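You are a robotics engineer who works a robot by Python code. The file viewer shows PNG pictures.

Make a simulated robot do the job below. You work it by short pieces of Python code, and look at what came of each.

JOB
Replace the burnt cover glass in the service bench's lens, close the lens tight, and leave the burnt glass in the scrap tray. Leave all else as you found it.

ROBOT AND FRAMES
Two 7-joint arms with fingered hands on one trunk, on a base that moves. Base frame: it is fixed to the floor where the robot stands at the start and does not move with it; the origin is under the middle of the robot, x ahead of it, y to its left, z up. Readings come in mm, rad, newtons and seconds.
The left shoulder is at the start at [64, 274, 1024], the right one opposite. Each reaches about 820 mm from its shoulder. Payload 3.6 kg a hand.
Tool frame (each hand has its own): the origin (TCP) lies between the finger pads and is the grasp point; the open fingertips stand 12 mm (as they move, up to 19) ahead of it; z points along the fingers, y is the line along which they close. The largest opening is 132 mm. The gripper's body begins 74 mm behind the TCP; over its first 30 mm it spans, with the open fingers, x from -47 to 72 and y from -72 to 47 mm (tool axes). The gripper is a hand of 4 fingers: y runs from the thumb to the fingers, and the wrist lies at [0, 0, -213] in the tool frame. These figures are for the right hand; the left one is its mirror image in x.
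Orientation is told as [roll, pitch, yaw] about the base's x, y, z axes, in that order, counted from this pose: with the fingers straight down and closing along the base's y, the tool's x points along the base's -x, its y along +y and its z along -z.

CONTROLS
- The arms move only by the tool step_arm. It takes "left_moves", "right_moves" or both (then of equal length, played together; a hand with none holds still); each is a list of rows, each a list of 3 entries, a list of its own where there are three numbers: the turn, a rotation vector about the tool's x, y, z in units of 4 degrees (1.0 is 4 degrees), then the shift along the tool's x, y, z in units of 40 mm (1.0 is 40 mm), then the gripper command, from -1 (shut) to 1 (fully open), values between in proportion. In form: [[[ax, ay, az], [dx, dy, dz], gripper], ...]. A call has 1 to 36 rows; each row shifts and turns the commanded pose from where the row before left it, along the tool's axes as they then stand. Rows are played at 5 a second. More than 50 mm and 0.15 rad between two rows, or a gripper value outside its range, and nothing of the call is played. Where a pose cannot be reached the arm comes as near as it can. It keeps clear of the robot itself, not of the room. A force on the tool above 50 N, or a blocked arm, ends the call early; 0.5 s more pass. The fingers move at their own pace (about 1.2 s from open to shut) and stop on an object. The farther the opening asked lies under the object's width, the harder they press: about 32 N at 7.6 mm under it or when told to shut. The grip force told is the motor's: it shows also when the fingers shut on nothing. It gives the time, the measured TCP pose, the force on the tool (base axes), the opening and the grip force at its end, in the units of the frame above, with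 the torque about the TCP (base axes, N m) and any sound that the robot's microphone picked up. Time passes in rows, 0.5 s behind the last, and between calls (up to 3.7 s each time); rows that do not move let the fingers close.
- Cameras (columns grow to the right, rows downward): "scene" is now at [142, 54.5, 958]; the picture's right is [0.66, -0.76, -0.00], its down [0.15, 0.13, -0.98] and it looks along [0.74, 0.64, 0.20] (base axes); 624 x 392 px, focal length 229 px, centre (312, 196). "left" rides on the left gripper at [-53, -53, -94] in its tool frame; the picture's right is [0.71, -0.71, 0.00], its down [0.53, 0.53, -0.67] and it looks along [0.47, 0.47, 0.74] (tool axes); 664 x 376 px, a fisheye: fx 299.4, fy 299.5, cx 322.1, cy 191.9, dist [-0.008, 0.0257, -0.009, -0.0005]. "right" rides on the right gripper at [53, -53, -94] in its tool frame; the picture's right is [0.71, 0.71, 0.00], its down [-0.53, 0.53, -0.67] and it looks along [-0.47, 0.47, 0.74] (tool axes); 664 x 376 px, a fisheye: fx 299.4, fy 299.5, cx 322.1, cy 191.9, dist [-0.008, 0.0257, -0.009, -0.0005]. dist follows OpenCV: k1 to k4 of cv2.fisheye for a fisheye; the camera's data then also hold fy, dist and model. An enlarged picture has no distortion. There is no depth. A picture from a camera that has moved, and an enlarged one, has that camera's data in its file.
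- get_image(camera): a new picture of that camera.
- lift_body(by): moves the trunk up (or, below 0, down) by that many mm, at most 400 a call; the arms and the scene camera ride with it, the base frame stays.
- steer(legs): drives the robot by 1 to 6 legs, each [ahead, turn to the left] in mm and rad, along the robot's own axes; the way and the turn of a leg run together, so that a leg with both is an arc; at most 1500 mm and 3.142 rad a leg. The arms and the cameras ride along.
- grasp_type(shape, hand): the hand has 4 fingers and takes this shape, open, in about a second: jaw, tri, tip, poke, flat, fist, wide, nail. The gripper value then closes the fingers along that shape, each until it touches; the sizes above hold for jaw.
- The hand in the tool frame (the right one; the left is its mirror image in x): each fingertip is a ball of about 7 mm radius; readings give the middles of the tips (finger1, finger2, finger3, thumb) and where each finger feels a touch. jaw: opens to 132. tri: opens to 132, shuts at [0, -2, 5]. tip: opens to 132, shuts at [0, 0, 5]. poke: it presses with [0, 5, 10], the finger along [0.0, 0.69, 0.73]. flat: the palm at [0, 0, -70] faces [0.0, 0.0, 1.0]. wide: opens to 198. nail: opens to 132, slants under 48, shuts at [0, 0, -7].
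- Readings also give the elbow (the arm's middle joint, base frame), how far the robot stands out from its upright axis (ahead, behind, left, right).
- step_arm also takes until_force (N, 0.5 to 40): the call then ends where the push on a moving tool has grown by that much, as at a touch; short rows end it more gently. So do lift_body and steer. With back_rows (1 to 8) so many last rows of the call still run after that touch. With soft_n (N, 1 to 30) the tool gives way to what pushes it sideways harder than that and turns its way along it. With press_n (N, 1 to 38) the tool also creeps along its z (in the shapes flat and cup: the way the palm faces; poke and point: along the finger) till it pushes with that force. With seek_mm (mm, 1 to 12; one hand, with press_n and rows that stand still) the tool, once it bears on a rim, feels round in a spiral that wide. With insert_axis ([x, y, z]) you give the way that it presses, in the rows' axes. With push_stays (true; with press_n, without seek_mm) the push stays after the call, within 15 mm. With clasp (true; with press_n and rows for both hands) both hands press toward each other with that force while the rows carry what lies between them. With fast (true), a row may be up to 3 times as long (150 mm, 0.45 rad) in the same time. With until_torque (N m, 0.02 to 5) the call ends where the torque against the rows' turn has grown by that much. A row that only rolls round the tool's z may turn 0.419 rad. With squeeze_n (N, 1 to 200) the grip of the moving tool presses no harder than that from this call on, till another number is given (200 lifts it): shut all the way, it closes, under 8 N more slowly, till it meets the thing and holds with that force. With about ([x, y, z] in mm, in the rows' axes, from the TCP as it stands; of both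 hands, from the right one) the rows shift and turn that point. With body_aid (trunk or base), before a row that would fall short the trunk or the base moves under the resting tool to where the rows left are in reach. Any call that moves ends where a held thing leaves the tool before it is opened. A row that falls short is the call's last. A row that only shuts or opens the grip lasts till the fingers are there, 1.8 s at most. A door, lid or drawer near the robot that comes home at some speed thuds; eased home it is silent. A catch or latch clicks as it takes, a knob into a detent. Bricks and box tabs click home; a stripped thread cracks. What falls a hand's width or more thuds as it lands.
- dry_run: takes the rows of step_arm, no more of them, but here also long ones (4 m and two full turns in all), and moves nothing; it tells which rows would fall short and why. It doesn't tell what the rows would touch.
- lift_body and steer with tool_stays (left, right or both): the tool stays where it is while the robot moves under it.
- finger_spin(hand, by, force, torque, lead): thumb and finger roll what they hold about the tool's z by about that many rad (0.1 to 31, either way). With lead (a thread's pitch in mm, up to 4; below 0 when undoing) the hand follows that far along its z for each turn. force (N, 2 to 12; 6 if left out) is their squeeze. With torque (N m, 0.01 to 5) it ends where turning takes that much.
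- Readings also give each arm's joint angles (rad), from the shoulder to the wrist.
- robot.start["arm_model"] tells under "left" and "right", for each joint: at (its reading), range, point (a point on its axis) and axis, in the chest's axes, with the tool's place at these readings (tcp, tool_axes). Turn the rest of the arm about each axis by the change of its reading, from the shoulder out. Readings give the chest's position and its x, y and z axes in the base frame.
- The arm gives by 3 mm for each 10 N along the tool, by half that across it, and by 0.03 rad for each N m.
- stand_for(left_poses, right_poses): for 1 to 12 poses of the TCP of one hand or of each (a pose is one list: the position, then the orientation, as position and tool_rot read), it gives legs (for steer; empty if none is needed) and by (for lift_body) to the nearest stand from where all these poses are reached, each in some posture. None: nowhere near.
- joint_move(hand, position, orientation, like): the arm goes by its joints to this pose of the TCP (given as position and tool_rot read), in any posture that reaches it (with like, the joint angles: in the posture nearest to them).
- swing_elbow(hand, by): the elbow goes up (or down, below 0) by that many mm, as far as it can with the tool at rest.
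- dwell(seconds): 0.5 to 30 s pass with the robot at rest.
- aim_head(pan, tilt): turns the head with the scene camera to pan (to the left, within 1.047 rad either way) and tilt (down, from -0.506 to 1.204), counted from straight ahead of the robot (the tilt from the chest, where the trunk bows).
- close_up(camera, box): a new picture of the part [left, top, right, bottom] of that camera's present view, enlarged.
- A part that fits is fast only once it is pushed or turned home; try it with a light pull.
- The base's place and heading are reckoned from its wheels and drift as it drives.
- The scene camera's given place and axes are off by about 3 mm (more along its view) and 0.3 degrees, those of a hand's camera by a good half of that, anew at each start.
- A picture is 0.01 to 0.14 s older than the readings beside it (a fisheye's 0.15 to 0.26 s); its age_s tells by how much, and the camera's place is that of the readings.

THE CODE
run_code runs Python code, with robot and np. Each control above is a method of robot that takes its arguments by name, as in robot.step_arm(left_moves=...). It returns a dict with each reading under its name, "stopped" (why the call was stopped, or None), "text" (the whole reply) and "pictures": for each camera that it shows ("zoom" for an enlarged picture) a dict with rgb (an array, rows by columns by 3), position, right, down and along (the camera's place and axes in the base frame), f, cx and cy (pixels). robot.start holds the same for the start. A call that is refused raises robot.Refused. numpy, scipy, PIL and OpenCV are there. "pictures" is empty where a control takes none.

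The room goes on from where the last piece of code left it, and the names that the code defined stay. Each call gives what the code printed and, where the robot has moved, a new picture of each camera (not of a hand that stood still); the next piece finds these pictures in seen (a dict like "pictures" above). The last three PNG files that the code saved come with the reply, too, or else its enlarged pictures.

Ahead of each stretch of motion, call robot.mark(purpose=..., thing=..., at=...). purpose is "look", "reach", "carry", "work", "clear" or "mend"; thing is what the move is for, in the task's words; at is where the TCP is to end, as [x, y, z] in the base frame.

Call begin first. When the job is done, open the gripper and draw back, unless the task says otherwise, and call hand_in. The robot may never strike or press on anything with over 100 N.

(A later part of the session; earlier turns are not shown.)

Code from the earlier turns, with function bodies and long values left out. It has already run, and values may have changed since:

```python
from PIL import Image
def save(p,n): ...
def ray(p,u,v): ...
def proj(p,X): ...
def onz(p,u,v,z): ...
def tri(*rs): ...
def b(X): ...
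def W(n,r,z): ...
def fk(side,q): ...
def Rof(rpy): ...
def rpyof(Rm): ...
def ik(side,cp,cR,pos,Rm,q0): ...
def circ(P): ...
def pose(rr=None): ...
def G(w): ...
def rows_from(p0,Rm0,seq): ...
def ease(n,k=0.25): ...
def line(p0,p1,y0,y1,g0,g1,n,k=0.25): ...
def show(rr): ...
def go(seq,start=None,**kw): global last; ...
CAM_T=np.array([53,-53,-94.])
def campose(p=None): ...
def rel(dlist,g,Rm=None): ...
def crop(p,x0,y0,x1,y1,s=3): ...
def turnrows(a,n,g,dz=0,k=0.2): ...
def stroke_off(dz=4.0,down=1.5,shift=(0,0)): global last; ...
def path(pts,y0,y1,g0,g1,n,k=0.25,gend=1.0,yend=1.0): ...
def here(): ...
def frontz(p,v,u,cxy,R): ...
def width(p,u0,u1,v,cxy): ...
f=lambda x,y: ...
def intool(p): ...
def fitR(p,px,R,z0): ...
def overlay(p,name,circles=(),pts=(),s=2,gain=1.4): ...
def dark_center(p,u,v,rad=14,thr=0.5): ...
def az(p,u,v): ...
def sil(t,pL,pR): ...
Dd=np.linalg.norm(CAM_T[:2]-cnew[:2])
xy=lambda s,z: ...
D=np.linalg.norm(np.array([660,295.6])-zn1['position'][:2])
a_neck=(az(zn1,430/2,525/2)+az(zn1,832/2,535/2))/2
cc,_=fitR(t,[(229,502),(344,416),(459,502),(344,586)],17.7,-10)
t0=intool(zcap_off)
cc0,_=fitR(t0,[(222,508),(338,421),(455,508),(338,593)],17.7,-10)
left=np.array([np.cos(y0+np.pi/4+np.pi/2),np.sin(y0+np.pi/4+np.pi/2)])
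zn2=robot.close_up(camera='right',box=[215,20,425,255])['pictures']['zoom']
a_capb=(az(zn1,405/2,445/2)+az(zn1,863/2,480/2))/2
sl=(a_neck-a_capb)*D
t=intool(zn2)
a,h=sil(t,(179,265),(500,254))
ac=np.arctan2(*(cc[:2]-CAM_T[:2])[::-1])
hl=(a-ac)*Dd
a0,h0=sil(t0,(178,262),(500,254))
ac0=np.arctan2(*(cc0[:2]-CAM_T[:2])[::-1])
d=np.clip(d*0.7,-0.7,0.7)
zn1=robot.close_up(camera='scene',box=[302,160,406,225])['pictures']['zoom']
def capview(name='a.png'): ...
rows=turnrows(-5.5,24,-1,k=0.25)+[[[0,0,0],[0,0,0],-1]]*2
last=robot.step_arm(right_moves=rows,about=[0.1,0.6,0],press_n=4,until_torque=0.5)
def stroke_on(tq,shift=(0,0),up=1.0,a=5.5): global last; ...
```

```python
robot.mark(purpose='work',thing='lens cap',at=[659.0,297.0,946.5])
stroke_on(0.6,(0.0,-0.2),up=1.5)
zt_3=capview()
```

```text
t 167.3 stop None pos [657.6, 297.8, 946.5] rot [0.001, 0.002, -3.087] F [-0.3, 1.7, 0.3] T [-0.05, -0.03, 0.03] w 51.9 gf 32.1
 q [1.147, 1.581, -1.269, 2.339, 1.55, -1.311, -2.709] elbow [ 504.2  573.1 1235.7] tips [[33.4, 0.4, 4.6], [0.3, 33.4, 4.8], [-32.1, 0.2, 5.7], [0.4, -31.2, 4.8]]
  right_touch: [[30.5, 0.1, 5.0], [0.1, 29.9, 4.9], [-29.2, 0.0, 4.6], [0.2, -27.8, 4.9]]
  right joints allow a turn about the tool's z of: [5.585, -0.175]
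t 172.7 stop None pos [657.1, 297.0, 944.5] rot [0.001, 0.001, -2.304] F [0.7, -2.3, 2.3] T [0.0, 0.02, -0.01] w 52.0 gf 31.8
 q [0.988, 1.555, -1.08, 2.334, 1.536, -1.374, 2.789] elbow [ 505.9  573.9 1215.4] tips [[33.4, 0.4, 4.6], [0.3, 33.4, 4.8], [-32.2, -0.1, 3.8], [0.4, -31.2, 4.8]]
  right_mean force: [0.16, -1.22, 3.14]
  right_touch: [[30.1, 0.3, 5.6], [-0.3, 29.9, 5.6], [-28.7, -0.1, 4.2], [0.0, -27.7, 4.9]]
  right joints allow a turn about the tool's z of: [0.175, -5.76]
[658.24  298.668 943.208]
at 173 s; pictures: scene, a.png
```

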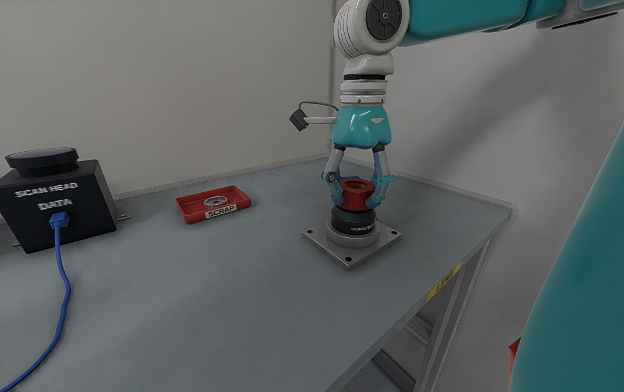

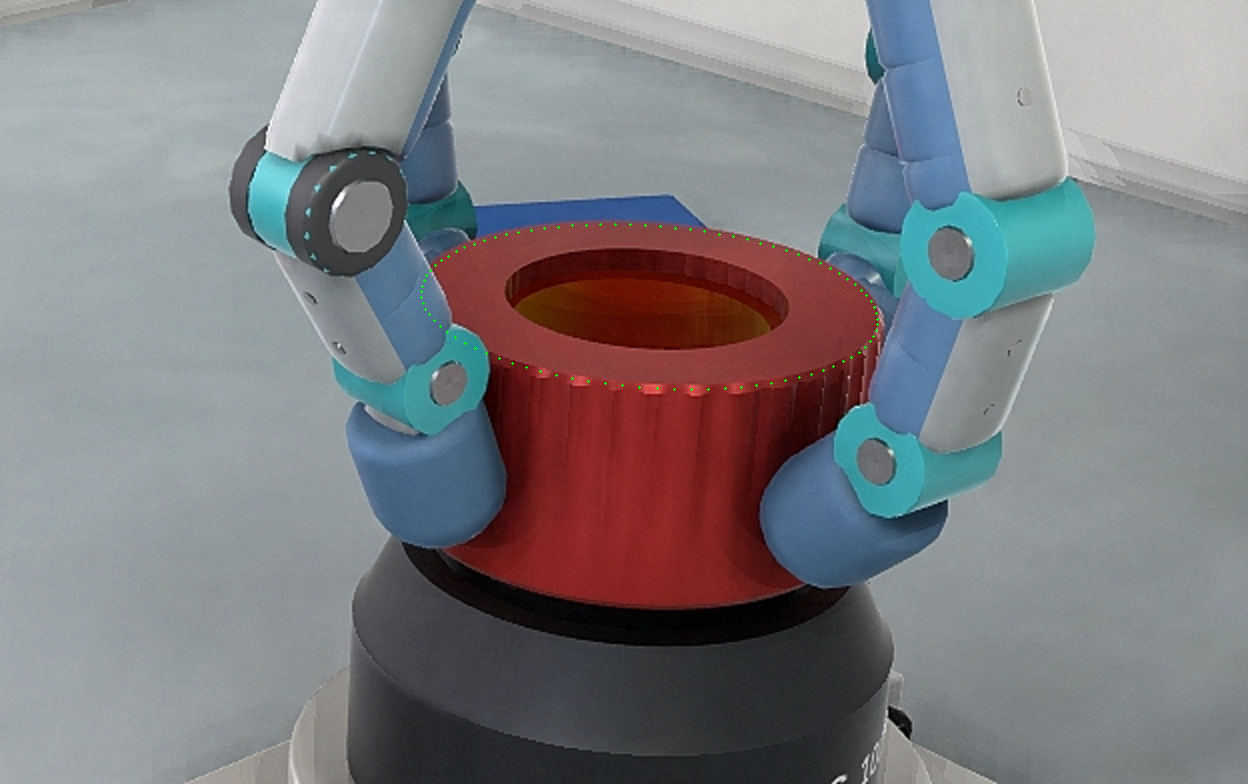

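```python
robot.mark(purpose='work',thing='lens cap',at=[658.8,297.0,946])
rows=[[[0,0,0],[0,0,0],G(76)]]+turnrows(5.0,16,G(76),dz=3.0)+[[[0,0,0],[0,0,0],-1]]
rows[0][1]=rel([[0.3,-0.4,0]],0)[0][1]
last=robot.step_arm(right_moves=rows,about=[0,0.3,0],squeeze_n=32); show(last)
rows=turnrows(-5.0,34,-1,k=0.08)+[[[0,0,0],[0,0,0],-1]]*2
last=robot.step_arm(right_moves=rows,about=[0,0.2,0],press_n=2,until_torque=0.7); show(last); print(campose()[0])
zt_4=capview()
```

```text
t 178.6 stop None pos [660.0, 297.4, 945.8] rot [0.003, 0.0, 2.695] F [-0.5, 0.6, 1.1] T [-0.03, -0.04, 0.03] w 54.1 gf 31.9
 q [0.997, 1.552, -1.112, 2.328, 1.524, -1.358, -2.21] elbow [ 504.1  575.1 1222.5] tips [[33.4, 0.4, 4.6], [0.3, 33.4, 4.8], [-33.1, 0.4, 4.0], [0.5, -33.1, 5.4]]
  right_touch: [[29.9, -0.5, 5.8], [0.2, 30.3, 4.5], [-29.0, 0.7, 4.1], [0.4, -29.3, 4.9]]
  right joints allow a turn about the tool's z of: [5.061, -0.698]
t 182.6 stop stopped in row 18 (right hand): the torque grew by the amount asked; the commanded pose is now the measured one pos [659.8, 295.8, 945.1] rot [-0.001, -0.002, 0.313] F [1.7, -0.3, 2.1] T [0.06, 0.03, -0.18] w 54.4 gf 31.5
 q [0.92, 1.543, -1.026, 2.33, 1.511, -1.384, 0.169] elbow [ 502.7  578.4 1212.8] tips [[32.8, -0.3, 3.5], [0.0, 33.7, 4.4], [-33.1, 0.4, 4.0], [0.1, -31.7, 4.0]]
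  right_touch: [[29.1, 0.9, 3.6], [1.1, 31.0, 4.0], [-30.4, 2.1, 3.8], [-1.5, -29.2, 4.6]]
  right joints allow a turn about the tool's z of: [2.793, -3.142]
  stopped in row 18 (right hand): the torque grew by the amount asked; the commanded pose is now the measured one
[658.285 296.217 943.644]
at 183 s; pictures: scene, right, a.png
```

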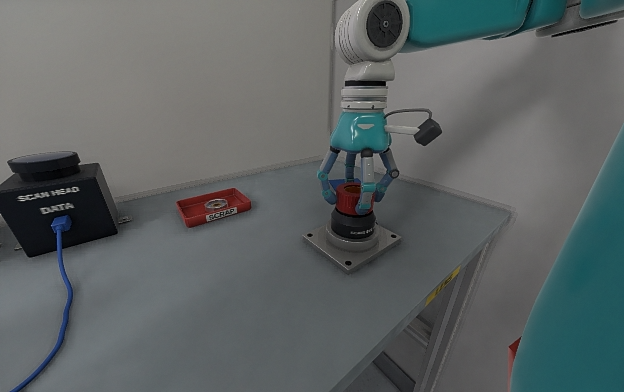

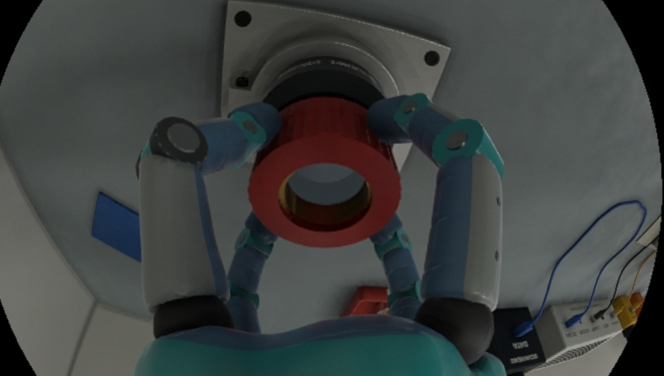

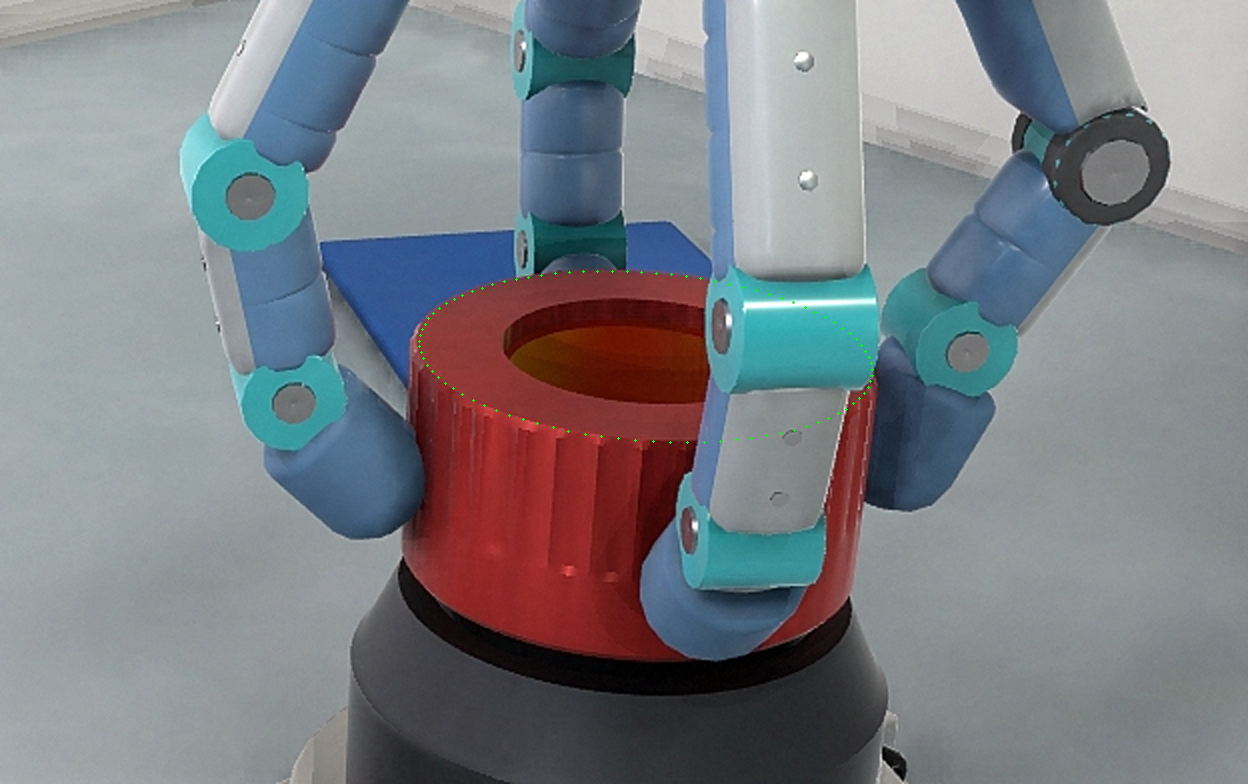

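```python
zb0=robot.close_up(camera='right',box=[215,20,425,255])['pictures']['zoom']
rows=[[[0,0,float(0.03/np.radians(4))],[0,0,0],-1]]*10+[[[0,0,0],[0,0,0],-1]]*2
last=robot.step_arm(right_moves=rows,about=[0,0.3,0],until_torque=1.2); show(last); print(rpyof(campose()[1]))
zb1=robot.close_up(camera='right',box=[215,20,425,255])['pictures']['zoom']
Image.fromarray(np.clip(np.hstack([zb0['rgb'],zb1['rgb']])*2.0,0,255).astype(np.uint8)).save('b.png')
zt_5=robot.close_up(camera='scene',box=[302,160,406,225])['pictures']['zoom']
Image.fromarray(np.clip(np.hstack([crop(zt_4,190,120,450,360,2),crop(zt_5,190,120,450,360,2)])*1.8,0,255).astype(np.uint8)).save('a.png')
```

```text
t 184.3 stop stopped in row 6 (right hand): the torque grew by the amount asked; the commanded pose is now the measured one pos [659.8, 296.2, 945.1] rot [-0.002, -0.007, 0.223] F [-0.3, -2.0, 1.1] T [0.0, 0.04, 0.62] w 54.4 gf 32.6
 q [0.916, 1.539, -1.023, 2.33, 1.506, -1.388, 0.262] elbow [ 501.   574.2 1215.2] tips [[32.8, -0.3, 3.5], [0.4, 32.8, 4.0], [-32.2, -0.7, 4.1], [0.1, -31.7, 4.0]]
  right_touch: [[29.7, -0.2, 3.6], [0.0, 29.9, 3.1], [-29.2, 0.0, 3.6], [-1.3, -28.9, 4.4]]
  right joints allow a turn about the tool's z of: [2.618, -3.142]
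  stopped in row 6 (right hand): the torque grew by the amount asked; the commanded pose is now the measured one
[-0.002 -0.004  0.225]
at 184 s; pictures: scene, right, b.png, a.png
```

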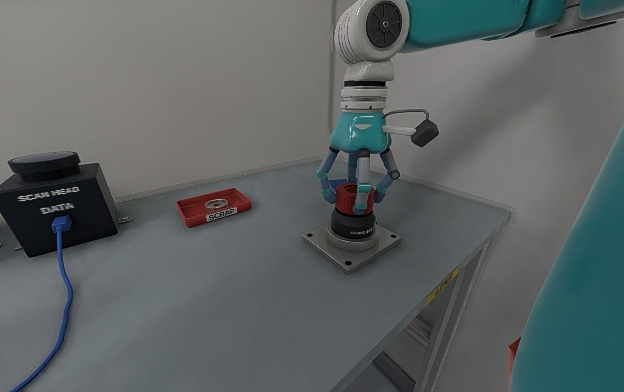

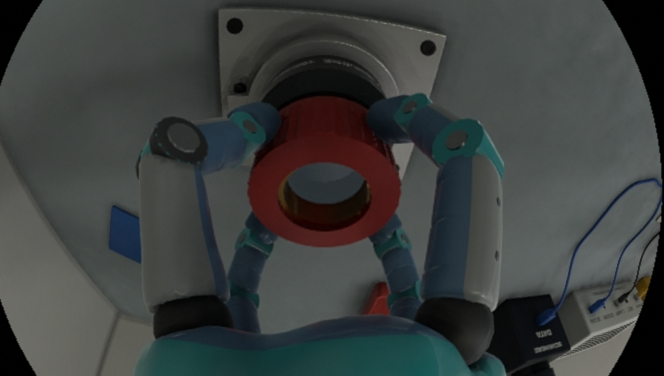

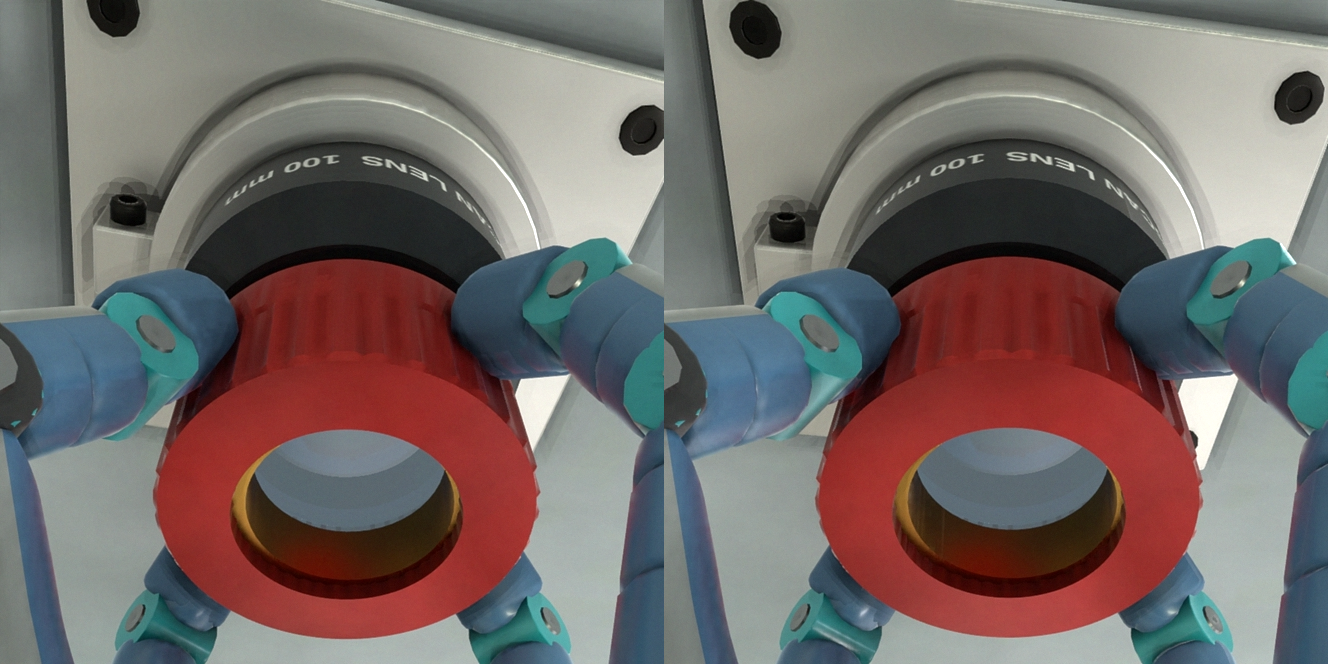

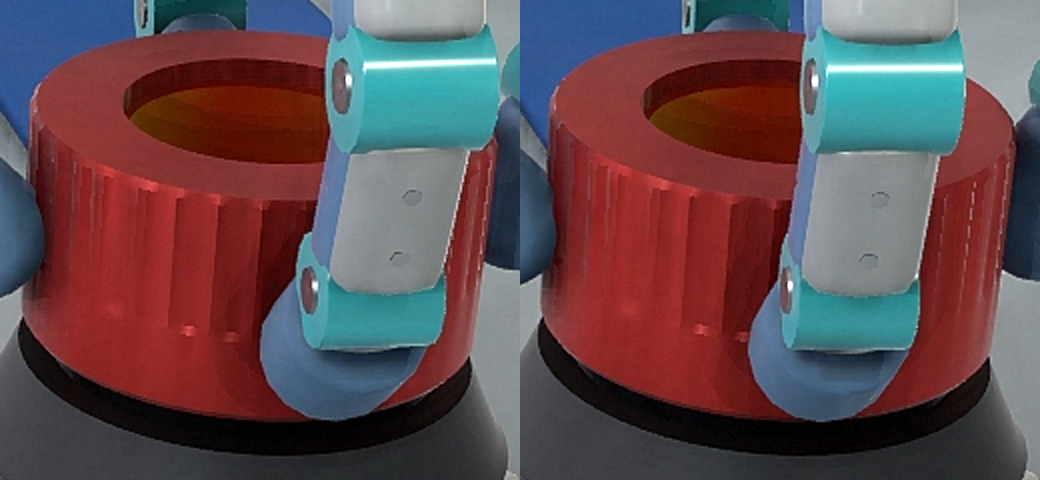

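```python
st=here(); P0=st[0]; y0=rpyof(st[1])[2]
END=np.array([640.,300.,1075.])
robot.mark(purpose='clear',thing='lens cap',at=[float(x) for x in END])
last=robot.step_arm(right_moves=[[[0,0,0],[0,0,0],G(84)]])
seq=path([P0,P0+[0,0,45],END],y0,y0,G(84),1,9,0.3)
go(seq,start=st)
```

```text
t 187.9 stop None pos [640.2, 300.7, 1075.4] rot [-0.002, -0.008, 0.204] F [0.2, -0.2, 0.1] T [-0.03, -0.03, -0.01] w 131.9 gf 0.0
 q [1.199, 1.588, -0.82, 2.325, 1.901, -1.658, 0.325] elbow [ 503.1  572.3 1256.3] tips [[72.9, 0.6, 5.6], [0.1, 73.4, 5.8], [-72.8, 0.0, 4.4], [-0.4, -72.0, 5.3]]
  right joints allow a turn about the tool's z of: [2.618, -3.316]
at 188 s; pictures: scene, right
```

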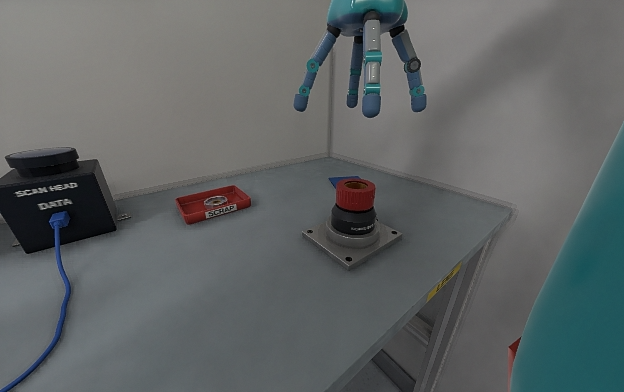

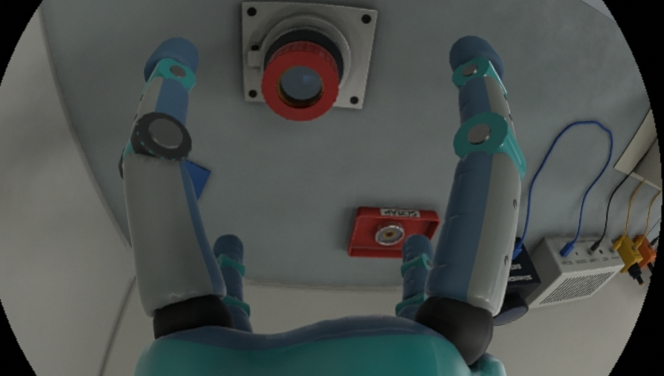

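```python
z=robot.close_up(camera='scene',box=[290,165,420,275])['pictures']['zoom']; overlay(z,'a.png',[((660,295.6,957.7),28.8,(0,255,0))],gain=1.6)
pr=robot.get_image(camera='right')['pictures']['right']; u=proj(pr,np.array([660,296,950.]))[0]; print(u)
z=robot.close_up(camera='right',box=[int(u[0]-50),int(max(0,u[1]-55)),int(u[0]+50),int(u[1]+45)])['pictures']['zoom']; overlay(z,'b.png',s=1,gain=1.8)
z=robot.close_up(camera='scene',box=[160,170,264,235])['pictures']['zoom']; overlay(z,'c.png',s=1,gain=1.5)
```

```text
[298.029  80.475]
at 188 s; pictures: a.png, b.png, c.png
```

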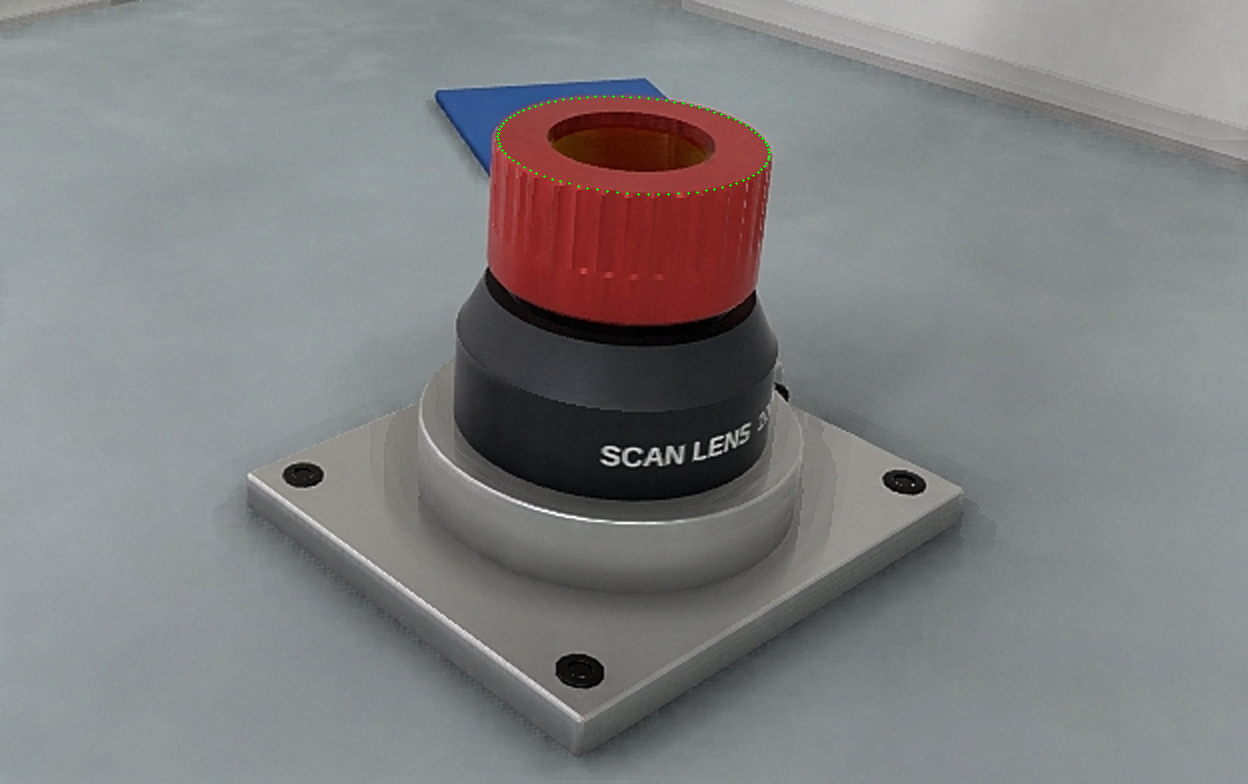

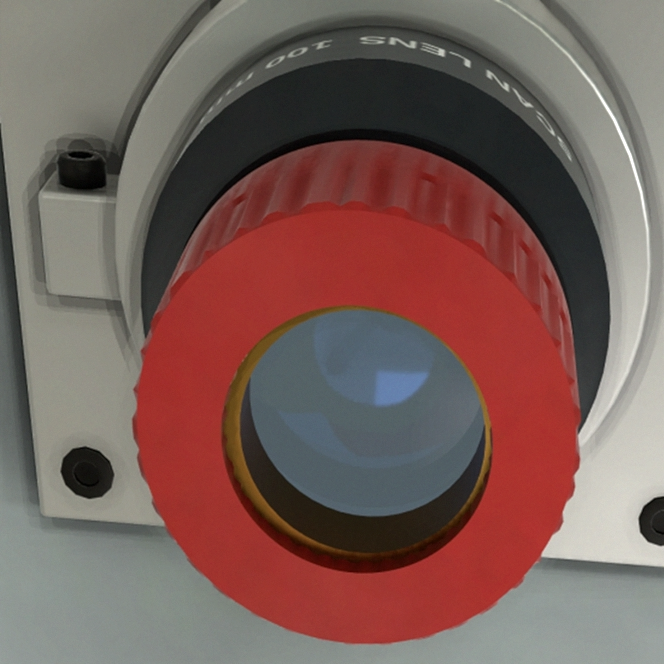

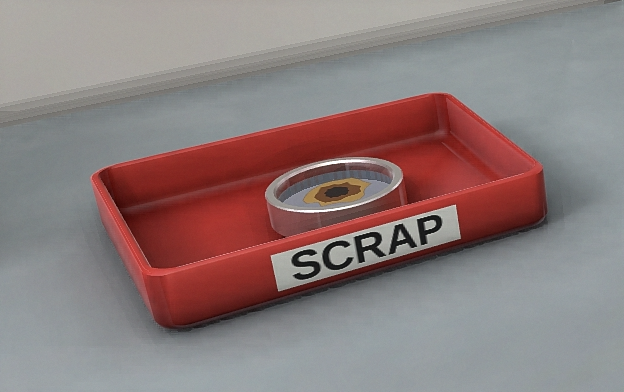

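Request:
hand_in()

```text
Handed in.
```

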